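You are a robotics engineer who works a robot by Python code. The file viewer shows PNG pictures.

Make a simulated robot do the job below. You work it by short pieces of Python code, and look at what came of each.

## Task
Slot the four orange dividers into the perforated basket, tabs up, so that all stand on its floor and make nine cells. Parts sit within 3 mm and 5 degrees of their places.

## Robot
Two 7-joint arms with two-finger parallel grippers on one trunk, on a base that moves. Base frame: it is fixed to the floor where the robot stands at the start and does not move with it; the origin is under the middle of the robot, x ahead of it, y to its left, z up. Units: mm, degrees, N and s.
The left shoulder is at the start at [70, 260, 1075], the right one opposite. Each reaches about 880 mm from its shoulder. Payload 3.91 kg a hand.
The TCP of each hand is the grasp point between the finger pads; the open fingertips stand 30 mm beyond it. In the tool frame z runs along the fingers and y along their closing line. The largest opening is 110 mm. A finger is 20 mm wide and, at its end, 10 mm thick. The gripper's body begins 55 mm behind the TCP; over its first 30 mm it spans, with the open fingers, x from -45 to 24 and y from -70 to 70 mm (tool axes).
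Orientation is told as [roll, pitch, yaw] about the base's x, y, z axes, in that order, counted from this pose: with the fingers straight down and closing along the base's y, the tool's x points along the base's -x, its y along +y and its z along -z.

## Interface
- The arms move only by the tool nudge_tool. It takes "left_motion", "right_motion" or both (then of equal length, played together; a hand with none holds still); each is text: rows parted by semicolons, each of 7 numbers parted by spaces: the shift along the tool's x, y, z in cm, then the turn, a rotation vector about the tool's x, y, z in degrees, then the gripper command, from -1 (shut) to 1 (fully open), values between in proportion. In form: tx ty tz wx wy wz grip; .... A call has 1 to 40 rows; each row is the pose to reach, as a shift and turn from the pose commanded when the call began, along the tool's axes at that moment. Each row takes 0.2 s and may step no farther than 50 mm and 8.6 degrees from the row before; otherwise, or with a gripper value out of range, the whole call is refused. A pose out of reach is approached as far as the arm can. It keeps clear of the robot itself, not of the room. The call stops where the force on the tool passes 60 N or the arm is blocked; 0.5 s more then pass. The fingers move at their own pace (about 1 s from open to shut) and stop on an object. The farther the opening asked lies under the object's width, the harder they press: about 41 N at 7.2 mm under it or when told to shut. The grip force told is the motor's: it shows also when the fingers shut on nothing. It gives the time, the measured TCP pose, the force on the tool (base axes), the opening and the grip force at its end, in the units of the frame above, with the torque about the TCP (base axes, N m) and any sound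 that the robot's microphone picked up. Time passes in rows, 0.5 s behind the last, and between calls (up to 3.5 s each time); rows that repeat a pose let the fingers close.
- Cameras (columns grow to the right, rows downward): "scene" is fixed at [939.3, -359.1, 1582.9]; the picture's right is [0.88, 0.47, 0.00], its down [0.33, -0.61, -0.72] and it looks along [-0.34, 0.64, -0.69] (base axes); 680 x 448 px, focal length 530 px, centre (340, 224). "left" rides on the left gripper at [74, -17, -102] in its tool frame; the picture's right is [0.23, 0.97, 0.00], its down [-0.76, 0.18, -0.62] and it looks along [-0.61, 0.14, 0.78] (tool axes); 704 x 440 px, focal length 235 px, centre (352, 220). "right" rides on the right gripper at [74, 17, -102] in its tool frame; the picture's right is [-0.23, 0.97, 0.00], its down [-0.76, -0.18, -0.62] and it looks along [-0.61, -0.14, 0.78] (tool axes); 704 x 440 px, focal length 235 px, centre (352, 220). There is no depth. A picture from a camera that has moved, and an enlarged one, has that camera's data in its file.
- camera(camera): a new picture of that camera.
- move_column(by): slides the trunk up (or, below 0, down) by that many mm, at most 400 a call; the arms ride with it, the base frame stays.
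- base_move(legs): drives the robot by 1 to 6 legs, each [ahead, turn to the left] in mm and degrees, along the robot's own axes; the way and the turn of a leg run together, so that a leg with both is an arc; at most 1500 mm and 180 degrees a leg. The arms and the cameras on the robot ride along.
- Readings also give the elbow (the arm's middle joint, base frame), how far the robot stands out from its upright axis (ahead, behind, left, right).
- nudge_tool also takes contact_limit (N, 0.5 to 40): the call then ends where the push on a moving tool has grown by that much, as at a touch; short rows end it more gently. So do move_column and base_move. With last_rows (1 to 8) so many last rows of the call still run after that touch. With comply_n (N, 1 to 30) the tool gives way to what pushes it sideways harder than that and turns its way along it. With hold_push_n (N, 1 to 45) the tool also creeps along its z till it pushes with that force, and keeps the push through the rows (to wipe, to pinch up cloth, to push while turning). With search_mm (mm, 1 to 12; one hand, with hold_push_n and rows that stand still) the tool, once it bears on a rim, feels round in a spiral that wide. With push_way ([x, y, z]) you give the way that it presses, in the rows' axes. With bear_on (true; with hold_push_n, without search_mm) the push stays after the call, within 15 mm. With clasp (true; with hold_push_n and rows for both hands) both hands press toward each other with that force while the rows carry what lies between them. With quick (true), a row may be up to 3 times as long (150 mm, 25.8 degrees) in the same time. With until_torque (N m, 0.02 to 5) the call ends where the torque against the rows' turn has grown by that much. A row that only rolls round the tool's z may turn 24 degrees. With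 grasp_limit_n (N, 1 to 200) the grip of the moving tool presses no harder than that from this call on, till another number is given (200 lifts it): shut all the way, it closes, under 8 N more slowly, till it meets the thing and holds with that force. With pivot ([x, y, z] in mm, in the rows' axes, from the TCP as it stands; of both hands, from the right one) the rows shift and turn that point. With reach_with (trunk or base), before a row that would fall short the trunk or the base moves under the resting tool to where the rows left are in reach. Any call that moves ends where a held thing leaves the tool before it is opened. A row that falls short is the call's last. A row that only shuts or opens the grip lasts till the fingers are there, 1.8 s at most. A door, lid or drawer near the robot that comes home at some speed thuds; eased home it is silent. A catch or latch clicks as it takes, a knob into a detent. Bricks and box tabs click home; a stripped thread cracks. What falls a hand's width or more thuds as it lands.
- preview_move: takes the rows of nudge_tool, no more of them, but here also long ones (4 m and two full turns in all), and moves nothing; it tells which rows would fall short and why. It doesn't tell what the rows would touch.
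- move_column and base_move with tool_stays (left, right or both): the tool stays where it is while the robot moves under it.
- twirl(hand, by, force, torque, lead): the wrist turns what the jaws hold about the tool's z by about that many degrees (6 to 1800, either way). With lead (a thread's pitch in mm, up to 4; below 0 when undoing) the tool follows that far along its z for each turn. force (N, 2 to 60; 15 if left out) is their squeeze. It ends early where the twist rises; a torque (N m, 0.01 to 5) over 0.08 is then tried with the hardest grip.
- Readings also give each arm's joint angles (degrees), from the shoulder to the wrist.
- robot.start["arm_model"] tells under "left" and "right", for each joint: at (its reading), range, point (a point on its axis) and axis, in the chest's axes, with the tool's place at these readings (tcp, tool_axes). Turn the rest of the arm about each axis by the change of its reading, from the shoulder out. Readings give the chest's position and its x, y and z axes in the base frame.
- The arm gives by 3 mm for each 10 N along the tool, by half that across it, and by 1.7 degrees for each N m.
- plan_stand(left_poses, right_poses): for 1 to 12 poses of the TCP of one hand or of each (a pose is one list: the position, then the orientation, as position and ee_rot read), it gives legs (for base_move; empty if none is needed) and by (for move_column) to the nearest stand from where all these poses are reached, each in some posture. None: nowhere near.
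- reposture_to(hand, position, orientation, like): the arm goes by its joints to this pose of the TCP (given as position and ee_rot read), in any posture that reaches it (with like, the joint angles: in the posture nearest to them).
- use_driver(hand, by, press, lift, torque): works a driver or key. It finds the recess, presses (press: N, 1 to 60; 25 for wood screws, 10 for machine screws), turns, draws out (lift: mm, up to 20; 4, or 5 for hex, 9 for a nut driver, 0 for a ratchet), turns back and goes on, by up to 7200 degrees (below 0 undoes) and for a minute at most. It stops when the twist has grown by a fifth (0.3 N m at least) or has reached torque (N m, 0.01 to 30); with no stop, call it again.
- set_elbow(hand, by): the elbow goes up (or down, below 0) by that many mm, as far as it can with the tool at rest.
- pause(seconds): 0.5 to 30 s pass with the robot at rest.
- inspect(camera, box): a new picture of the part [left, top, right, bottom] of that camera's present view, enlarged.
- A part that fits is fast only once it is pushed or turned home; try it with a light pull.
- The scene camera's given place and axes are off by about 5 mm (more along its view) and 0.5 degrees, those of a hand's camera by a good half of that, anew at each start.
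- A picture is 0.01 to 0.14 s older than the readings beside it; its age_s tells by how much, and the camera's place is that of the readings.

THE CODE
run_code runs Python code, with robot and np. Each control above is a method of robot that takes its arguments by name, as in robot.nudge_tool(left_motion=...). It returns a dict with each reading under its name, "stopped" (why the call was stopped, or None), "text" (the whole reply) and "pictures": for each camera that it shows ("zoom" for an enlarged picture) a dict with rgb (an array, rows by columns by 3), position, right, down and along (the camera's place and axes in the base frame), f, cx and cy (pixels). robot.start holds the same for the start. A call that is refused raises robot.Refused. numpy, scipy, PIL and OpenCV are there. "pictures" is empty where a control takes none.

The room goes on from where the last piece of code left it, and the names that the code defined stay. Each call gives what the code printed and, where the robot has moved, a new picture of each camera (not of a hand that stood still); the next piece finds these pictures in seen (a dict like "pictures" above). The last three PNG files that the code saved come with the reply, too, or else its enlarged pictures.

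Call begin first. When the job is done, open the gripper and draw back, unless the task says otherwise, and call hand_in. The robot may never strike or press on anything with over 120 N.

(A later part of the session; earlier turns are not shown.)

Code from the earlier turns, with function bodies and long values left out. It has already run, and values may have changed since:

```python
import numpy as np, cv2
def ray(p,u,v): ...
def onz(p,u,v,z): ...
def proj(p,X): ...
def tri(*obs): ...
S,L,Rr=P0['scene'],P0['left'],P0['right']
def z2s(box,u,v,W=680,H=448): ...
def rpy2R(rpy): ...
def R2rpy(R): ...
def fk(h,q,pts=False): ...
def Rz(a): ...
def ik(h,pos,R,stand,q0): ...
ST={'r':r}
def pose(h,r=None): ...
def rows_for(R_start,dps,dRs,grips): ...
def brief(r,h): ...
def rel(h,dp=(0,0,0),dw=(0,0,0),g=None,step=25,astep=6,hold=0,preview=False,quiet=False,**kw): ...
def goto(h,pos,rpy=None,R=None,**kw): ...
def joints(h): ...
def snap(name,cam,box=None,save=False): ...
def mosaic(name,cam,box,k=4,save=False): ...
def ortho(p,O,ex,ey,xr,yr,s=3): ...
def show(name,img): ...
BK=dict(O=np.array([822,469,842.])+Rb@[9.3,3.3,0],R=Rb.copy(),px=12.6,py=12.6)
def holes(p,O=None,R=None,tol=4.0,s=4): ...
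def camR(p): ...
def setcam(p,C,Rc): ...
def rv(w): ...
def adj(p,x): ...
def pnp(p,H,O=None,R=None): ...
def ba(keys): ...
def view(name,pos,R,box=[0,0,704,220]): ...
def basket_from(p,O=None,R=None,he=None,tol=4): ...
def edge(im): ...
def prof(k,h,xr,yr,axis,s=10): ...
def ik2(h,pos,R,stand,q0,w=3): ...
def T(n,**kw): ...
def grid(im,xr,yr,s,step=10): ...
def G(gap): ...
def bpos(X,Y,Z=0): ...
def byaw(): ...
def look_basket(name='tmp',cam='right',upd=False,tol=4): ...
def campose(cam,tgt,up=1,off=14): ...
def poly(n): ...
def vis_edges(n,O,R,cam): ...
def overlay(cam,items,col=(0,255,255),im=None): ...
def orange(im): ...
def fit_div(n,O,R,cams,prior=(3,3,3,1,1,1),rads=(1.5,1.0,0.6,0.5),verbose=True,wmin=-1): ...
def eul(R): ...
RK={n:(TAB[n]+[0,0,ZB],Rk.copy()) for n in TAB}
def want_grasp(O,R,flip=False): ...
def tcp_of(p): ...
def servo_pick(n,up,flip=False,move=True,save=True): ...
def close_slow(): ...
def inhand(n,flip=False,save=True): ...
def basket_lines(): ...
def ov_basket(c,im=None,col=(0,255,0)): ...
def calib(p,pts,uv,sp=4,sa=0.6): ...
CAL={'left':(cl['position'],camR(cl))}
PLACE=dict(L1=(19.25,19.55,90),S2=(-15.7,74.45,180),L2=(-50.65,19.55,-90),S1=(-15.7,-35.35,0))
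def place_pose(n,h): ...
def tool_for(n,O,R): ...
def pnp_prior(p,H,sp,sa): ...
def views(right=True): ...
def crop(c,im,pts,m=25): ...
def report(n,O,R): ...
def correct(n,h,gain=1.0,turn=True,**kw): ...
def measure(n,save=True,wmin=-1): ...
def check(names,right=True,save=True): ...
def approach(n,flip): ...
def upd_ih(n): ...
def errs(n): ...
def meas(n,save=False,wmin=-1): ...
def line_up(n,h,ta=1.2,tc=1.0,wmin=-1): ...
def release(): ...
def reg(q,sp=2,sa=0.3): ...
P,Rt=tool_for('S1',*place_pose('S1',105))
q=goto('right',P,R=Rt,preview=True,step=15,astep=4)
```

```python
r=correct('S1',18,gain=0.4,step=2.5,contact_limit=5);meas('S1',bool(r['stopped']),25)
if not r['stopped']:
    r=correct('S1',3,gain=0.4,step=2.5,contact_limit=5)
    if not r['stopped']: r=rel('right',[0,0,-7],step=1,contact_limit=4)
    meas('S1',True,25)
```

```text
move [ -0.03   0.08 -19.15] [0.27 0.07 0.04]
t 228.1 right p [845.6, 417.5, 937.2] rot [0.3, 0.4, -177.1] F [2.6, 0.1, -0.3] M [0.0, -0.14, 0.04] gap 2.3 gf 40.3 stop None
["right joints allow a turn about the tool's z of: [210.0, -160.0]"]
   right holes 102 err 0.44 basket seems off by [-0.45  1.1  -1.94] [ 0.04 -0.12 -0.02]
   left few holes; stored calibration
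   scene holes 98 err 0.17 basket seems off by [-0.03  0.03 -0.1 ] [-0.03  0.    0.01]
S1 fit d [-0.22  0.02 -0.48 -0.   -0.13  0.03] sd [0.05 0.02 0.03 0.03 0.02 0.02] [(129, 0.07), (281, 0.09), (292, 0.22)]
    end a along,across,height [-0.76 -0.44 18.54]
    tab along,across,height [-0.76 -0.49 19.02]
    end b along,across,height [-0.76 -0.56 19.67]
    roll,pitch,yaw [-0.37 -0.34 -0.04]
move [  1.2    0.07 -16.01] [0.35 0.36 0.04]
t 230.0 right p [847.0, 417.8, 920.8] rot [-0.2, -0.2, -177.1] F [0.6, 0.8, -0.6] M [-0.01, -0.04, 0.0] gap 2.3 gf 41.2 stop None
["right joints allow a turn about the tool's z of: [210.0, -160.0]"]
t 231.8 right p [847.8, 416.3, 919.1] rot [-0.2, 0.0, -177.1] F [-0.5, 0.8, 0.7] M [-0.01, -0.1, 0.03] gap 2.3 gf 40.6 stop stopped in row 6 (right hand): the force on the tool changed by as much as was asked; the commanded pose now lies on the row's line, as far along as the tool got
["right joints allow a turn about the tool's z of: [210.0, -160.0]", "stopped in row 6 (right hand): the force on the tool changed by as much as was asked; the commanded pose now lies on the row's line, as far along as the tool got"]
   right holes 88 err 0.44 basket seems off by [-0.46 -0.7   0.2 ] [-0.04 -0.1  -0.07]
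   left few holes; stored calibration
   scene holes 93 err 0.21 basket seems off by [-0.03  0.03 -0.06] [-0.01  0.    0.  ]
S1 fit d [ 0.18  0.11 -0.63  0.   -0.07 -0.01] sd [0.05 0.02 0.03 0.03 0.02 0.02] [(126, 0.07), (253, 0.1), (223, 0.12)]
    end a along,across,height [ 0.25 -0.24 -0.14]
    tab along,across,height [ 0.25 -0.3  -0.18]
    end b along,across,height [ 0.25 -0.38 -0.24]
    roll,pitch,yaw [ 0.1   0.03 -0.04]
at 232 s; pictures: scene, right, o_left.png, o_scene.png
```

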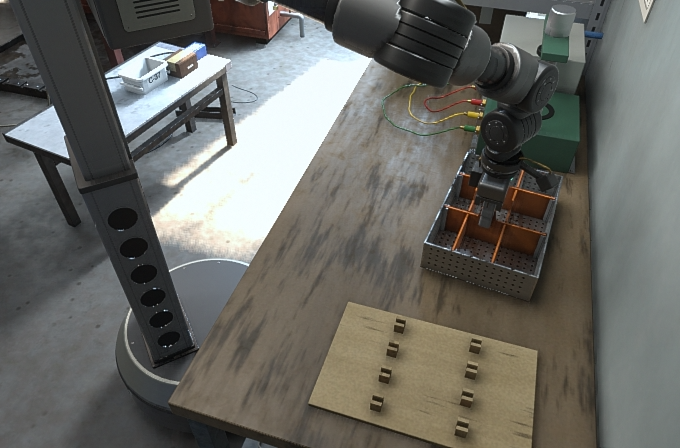

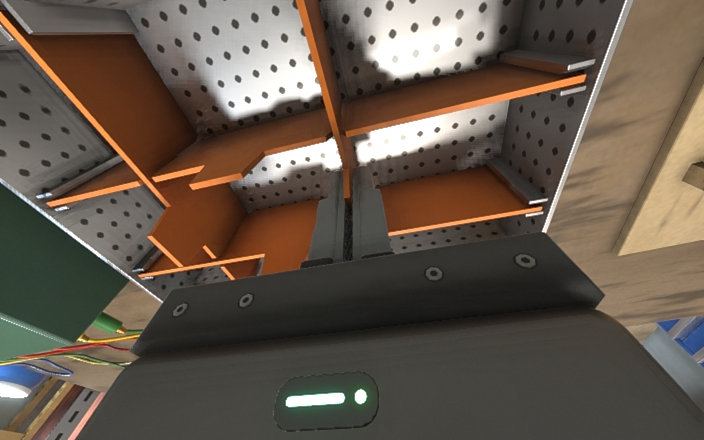

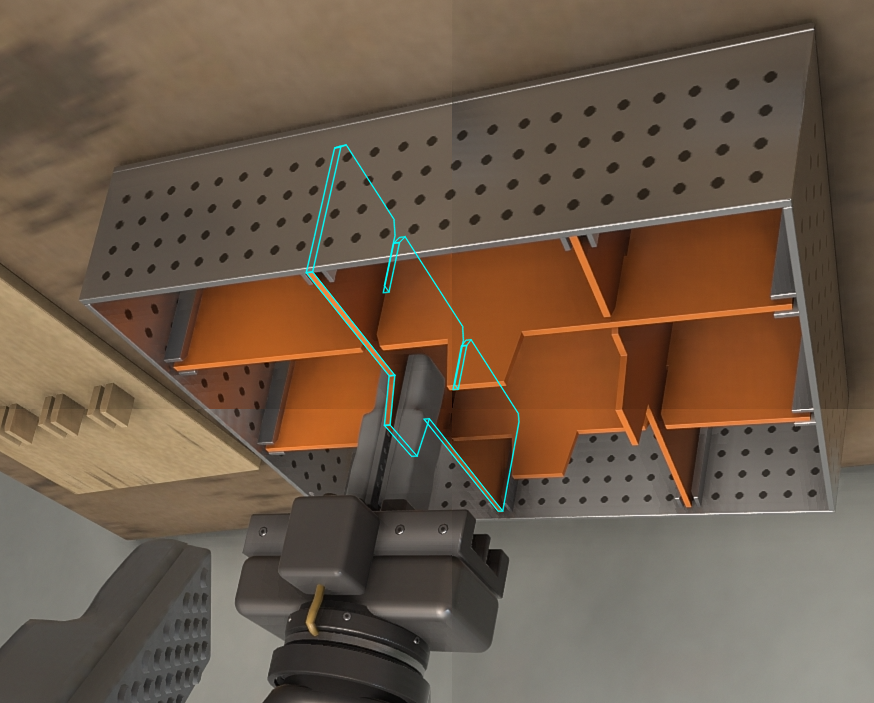

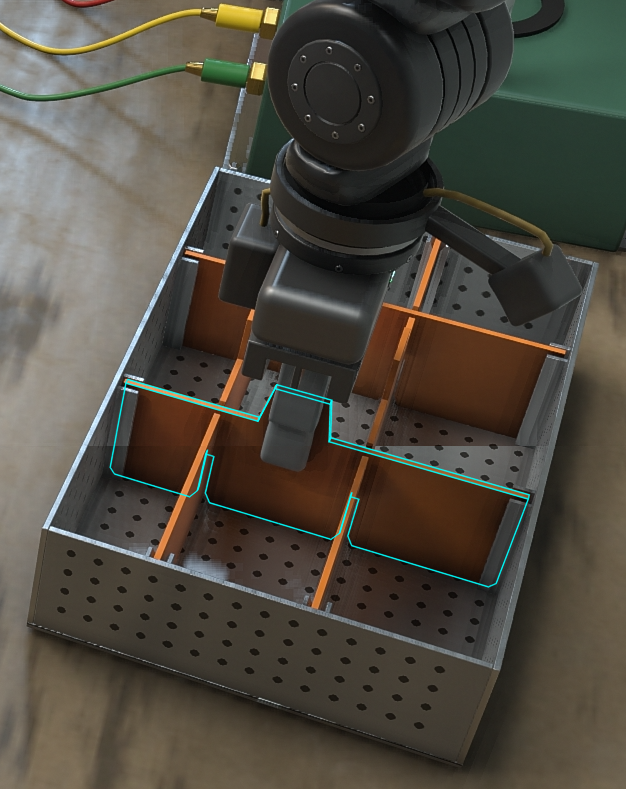

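```python
release()
goto('right',[880,455,1090],[0,0,-177],g=1,hold=3)
V=check(['L1','S2','L2','S1'])
c=V[0];box=BK['O']+np.array([[x,y,z] for x in (-103,97) for y in (-150,150) for z in (0,85)])@BK['R'].T
show('fin_right',crop(c,c['rgb'],box)[:, :1400]);show('fin_scene',crop(V[2],V[2]['rgb'],box))
```

```text
t 235.3 right p [845.8, 415.8, 963.7] rot [-0.2, 0.0, -177.1] F [-0.2, 0.5, -0.4] M [0.01, 0.02, 0.02] gap 20.2 gf 0.1 stop None
["right joints allow a turn about the tool's z of: [200.0, -160.0]"]
t 238.0 right p [878.3, 452.2, 1087.6] rot [0.0, -0.1, -176.8] F [0.5, 0.4, 0.2] M [0.01, 0.02, 0.02] gap 110.0 gf 0.2 stop None
["right joints allow a turn about the tool's z of: [200.0, -160.0]"]
   right holes 187 err 0.28 basket seems off by [ 0.23 -0.13  0.59] [0.05 0.03 0.06]
   left few holes; stored calibration
   scene holes 92 err 0.17 basket seems off by [-0.03  0.05 -0.06] [0.   0.02 0.01]
L1 fit d [ 0.05  0.31 -0.15  0.1   0.04  0.14] sd [0.03 0.02 0.03 0.08 0.02 0.01] [(341, 0.11), (457, 0.24), (525, 0.16)]
    end a along,across,height [ 0.08  0.4  -0.  ]
    tab along,across,height [ 0.08  0.46 -0.1 ]
    end b along,across,height [ 0.08  0.49 -0.17]
    roll,pitch,yaw [0.04 0.03 0.02]
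S2 fit d [-0.18 -0.11 -0.31  0.14 -0.   -0.01] sd [0.04 0.02 0.03 0.11 0.03 0.02] [(266, 0.18), (320, 0.12), (331, 0.21)]
    end a along,across,height [-0.29  0.09 -0.41]
    tab along,across,height [-0.29  0.27 -0.45]
    end b along,across,height [-0.29  0.4  -0.47]
    roll,pitch,yaw [0.12 0.02 0.09]
L2 fit d [-0.95 -0.65 -0.25 -0.03 -0.04  0.13] sd [0.04 0.02 0.02 0.1  0.01 0.01] [(269, 0.1), (426, 0.14), (433, 0.1)]
    end a along,across,height [-0.21 -0.2  -0.23]
    tab along,across,height [-0.21 -0.18 -0.17]
    end b along,across,height [-0.21 -0.15 -0.09]
    roll,pitch,yaw [ 0.14 -0.03  0.01]
S1 fit d [-0.06  0.29 -0.36 -0.36 -0.05 -0.09] sd [0.05 0.03 0.02 0.12 0.03 0.02] [(225, 0.12), (301, 0.1), (302, 0.19)]
    end a along,across,height [ 0.   -0.04 -0.43]
    tab along,across,height [ 0.   -0.16 -0.36]
    end b along,across,height [ 0.   -0.32 -0.27]
    roll,pitch,yaw [-0.36 -0.05 -0.09]
at 238 s; pictures: scene, right, fin_right.png, fin_scene.png
```

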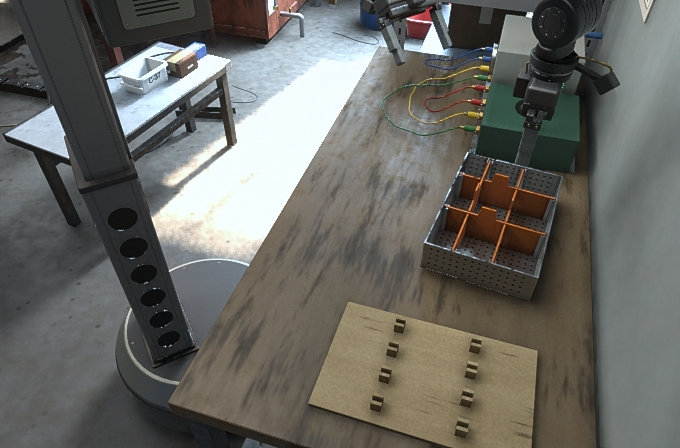

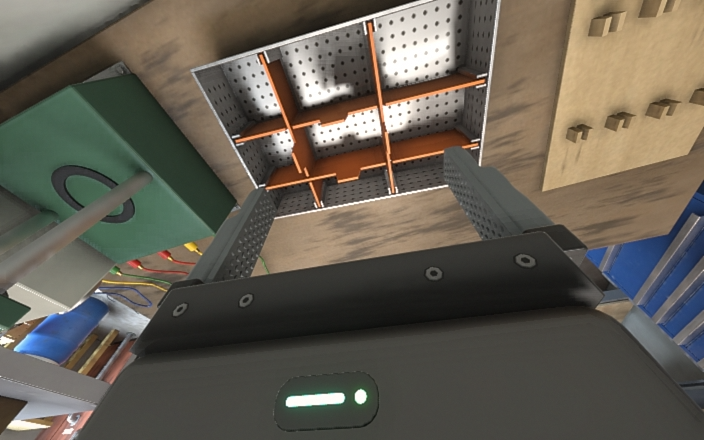

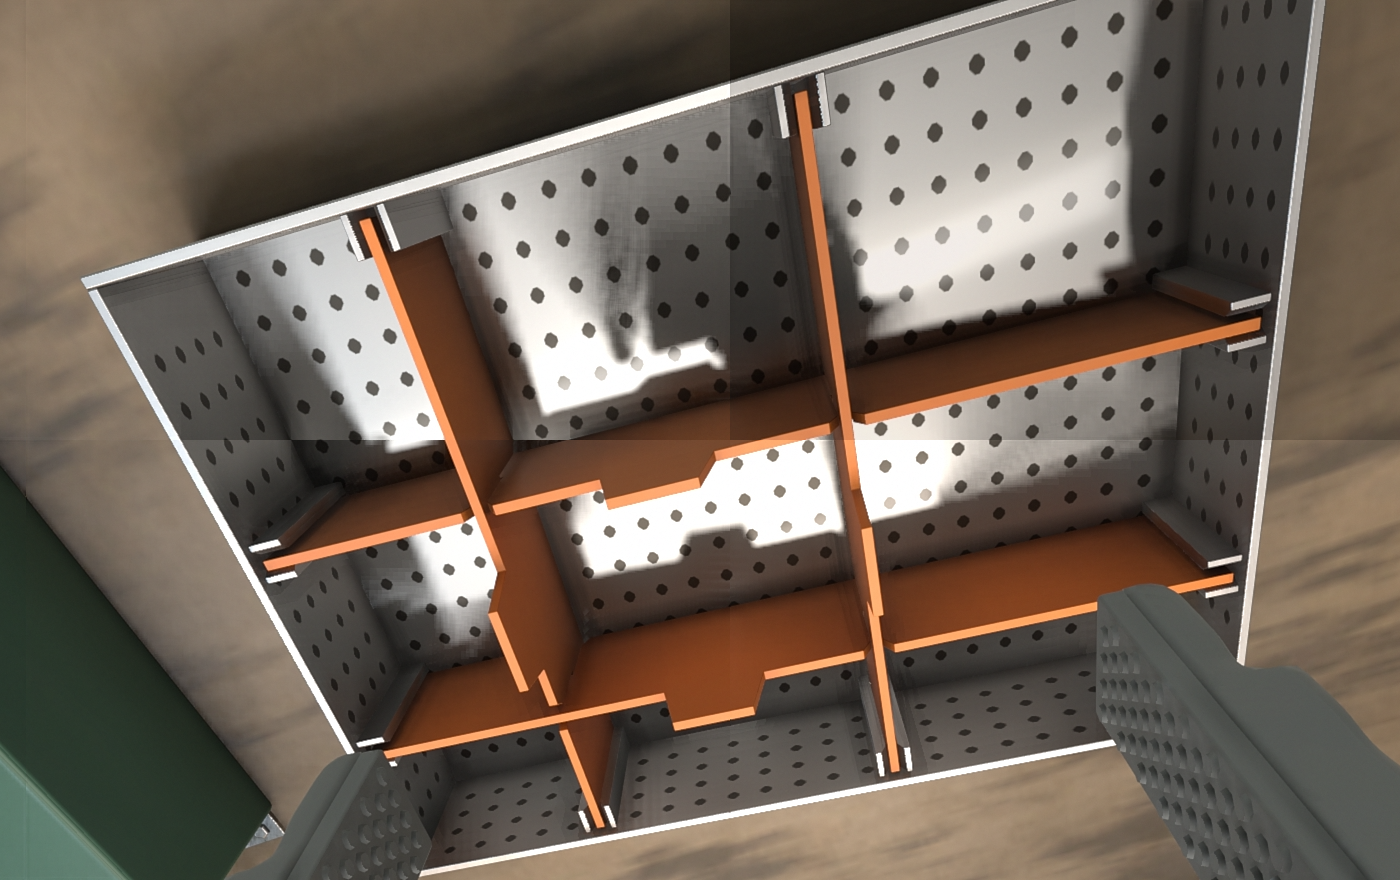

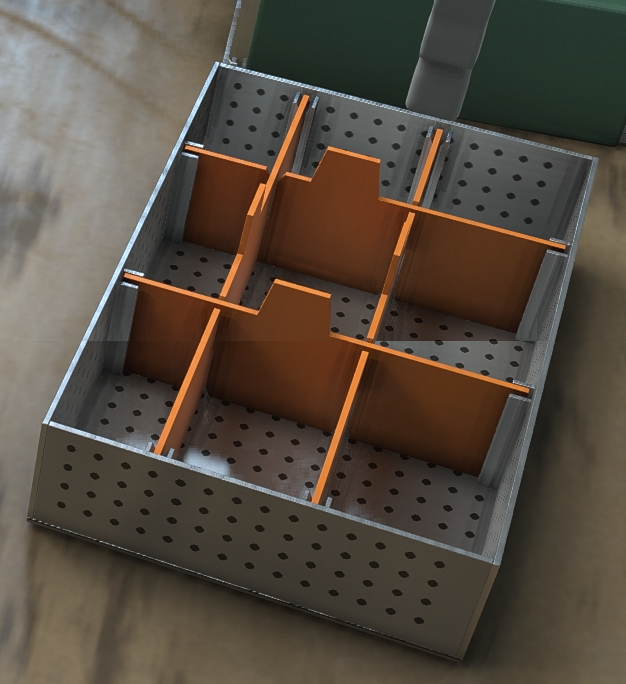

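```python
q=goto('right',[740,230,1130],[0,0,-177],preview=True)
if 'short' not in q['text']: goto('right',[740,230,1130],[0,0,-177])
q=rel('left',[-130,90,70],preview=True)
if 'short' not in q['text']: rel('left',[-130,90,70])
r=robot.pause(seconds=3);ST['r']=r
p=snap('end','scene')
show('cmp',np.hstack([S['rgb'][:,280:],p['rgb'][:,280:]]))
c=reg(setcam(mosaic('vs','scene',[400,110,570,310],4),*CAL['scene']))
show('fin',overlay(c,[(n,*place_pose(n,0)) for n in PLACE]))
```

```text
right hand would fall short: row 9, 10, 11 (row 9: joint 3, 5 at its end (1 is at the shoulder); short by 24.0 mm and 0.0 degrees; another posture of the arm reaches the last pose; with reach_with the robot looks for a place from which the rows are in reach)
every row is in reach
t 239.9 left p [487.1, 690.6, 1196.0] rot [-0.1, -43.1, -26.8] F [-0.1, 0.0, 0.2] M [0.02, 0.01, 0.0] gap 109.9 gf 0.1 stop None
["left joints allow a turn about the tool's z of: [290.0, -80.0]"]
   scene holes 92 err 0.18 basket seems off by [-0.03  0.05 -0.06] [0.   0.01 0.01]
at 243 s; pictures: scene, left, cmp.png, fin.png
```

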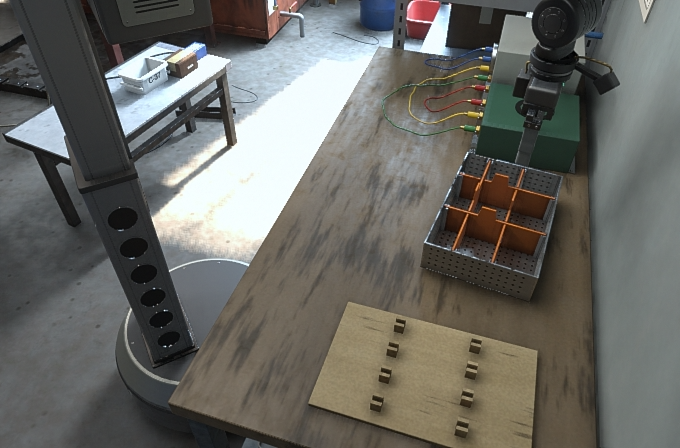

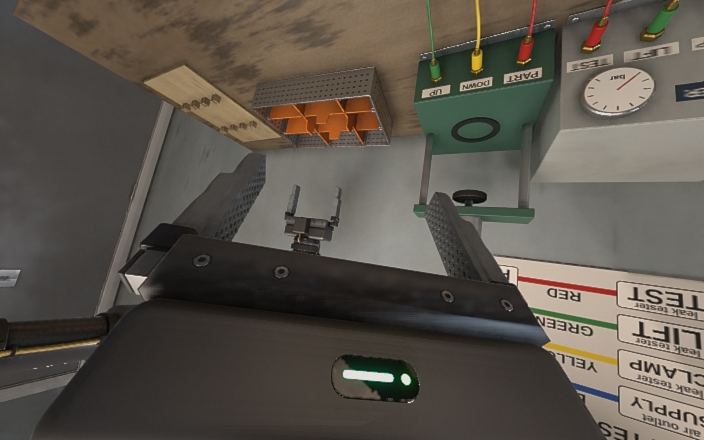

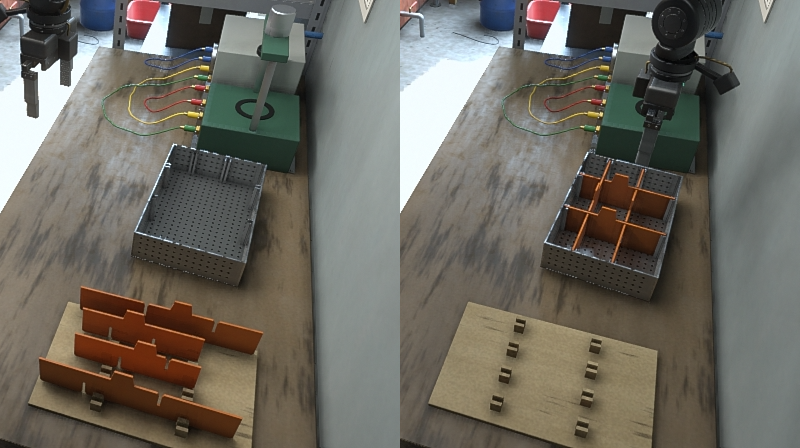

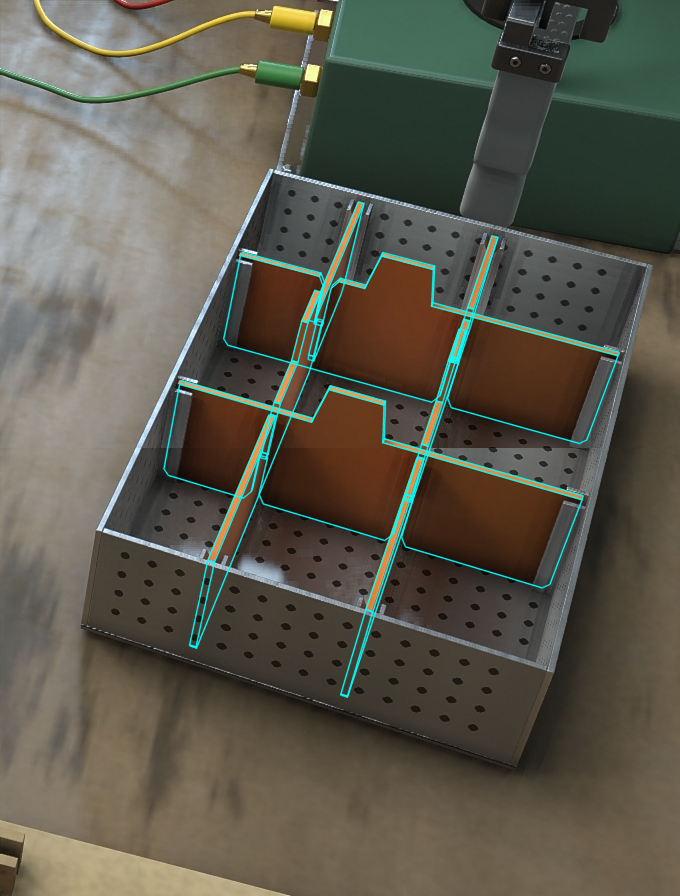

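```python
for P in ([720,400,1150],[740,440,1150],[780,440,1160]):
    q=goto('right',P,[0,0,-177],preview=True)
    if 'short' not in q['text']:
        goto('right',P,[0,0,-177]);break
c=reg(setcam(mosaic('vs','scene',[400,110,570,310],4),*CAL['scene']))
show('fin',c['rgb'])
```

```text
every row is in reach
t 245.2 right p [720.6, 398.5, 1150.9] rot [0.0, 0.0, -176.8] F [1.1, 0.0, 1.1] M [0.03, -0.02, 0.0] gap 110.0 gf 0.0 stop None
["right joints allow a turn about the tool's z of: [160.0, -180.0]"]
   scene holes 92 err 0.17 basket seems off by [-0.03  0.07 -0.08] [0.   0.01 0.  ]
at 245 s; pictures: scene, right, fin.png
```

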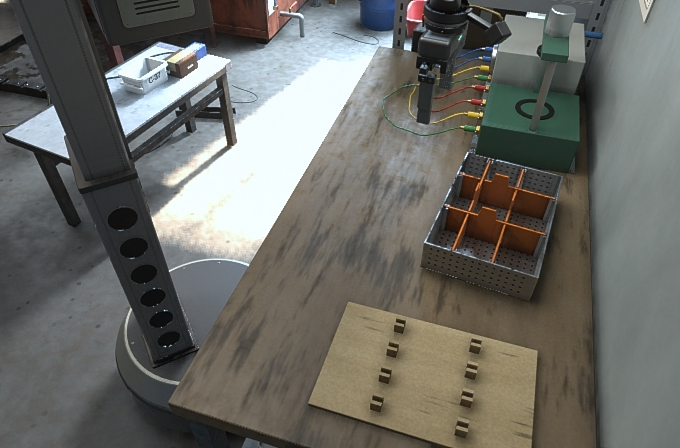

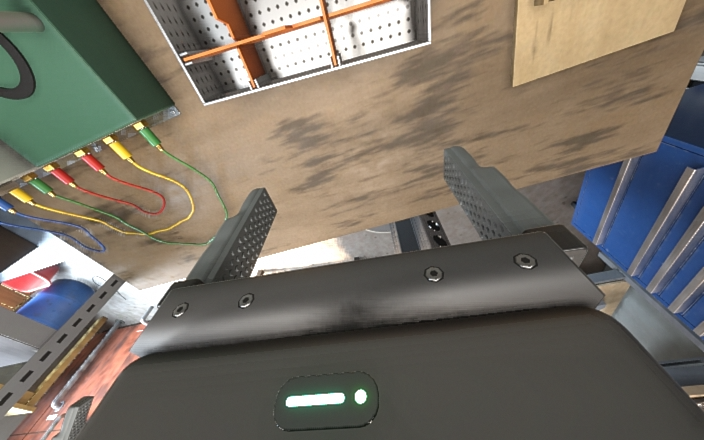

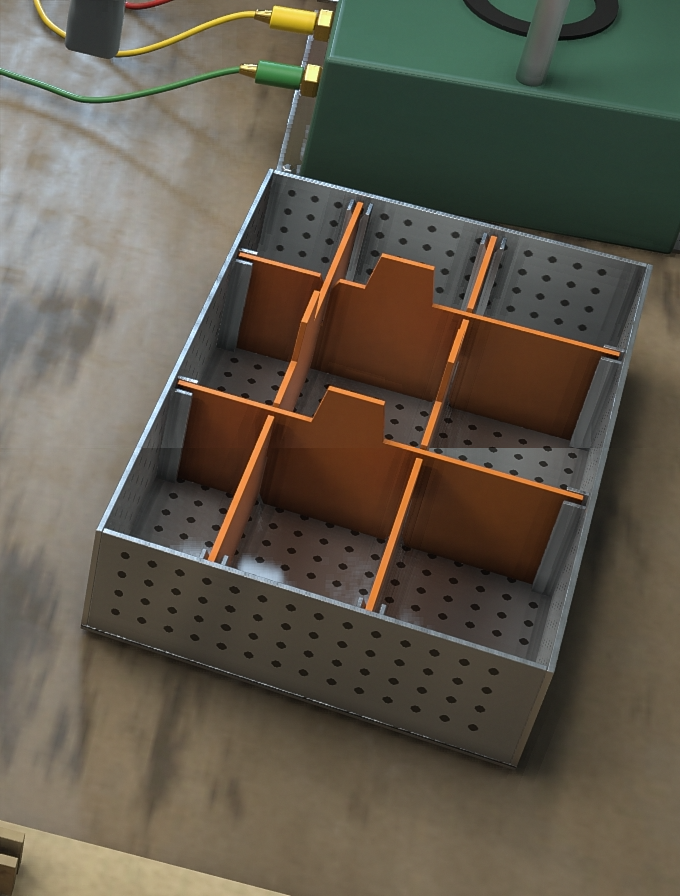

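Request:
hand_in()

```text
Handed in.
```

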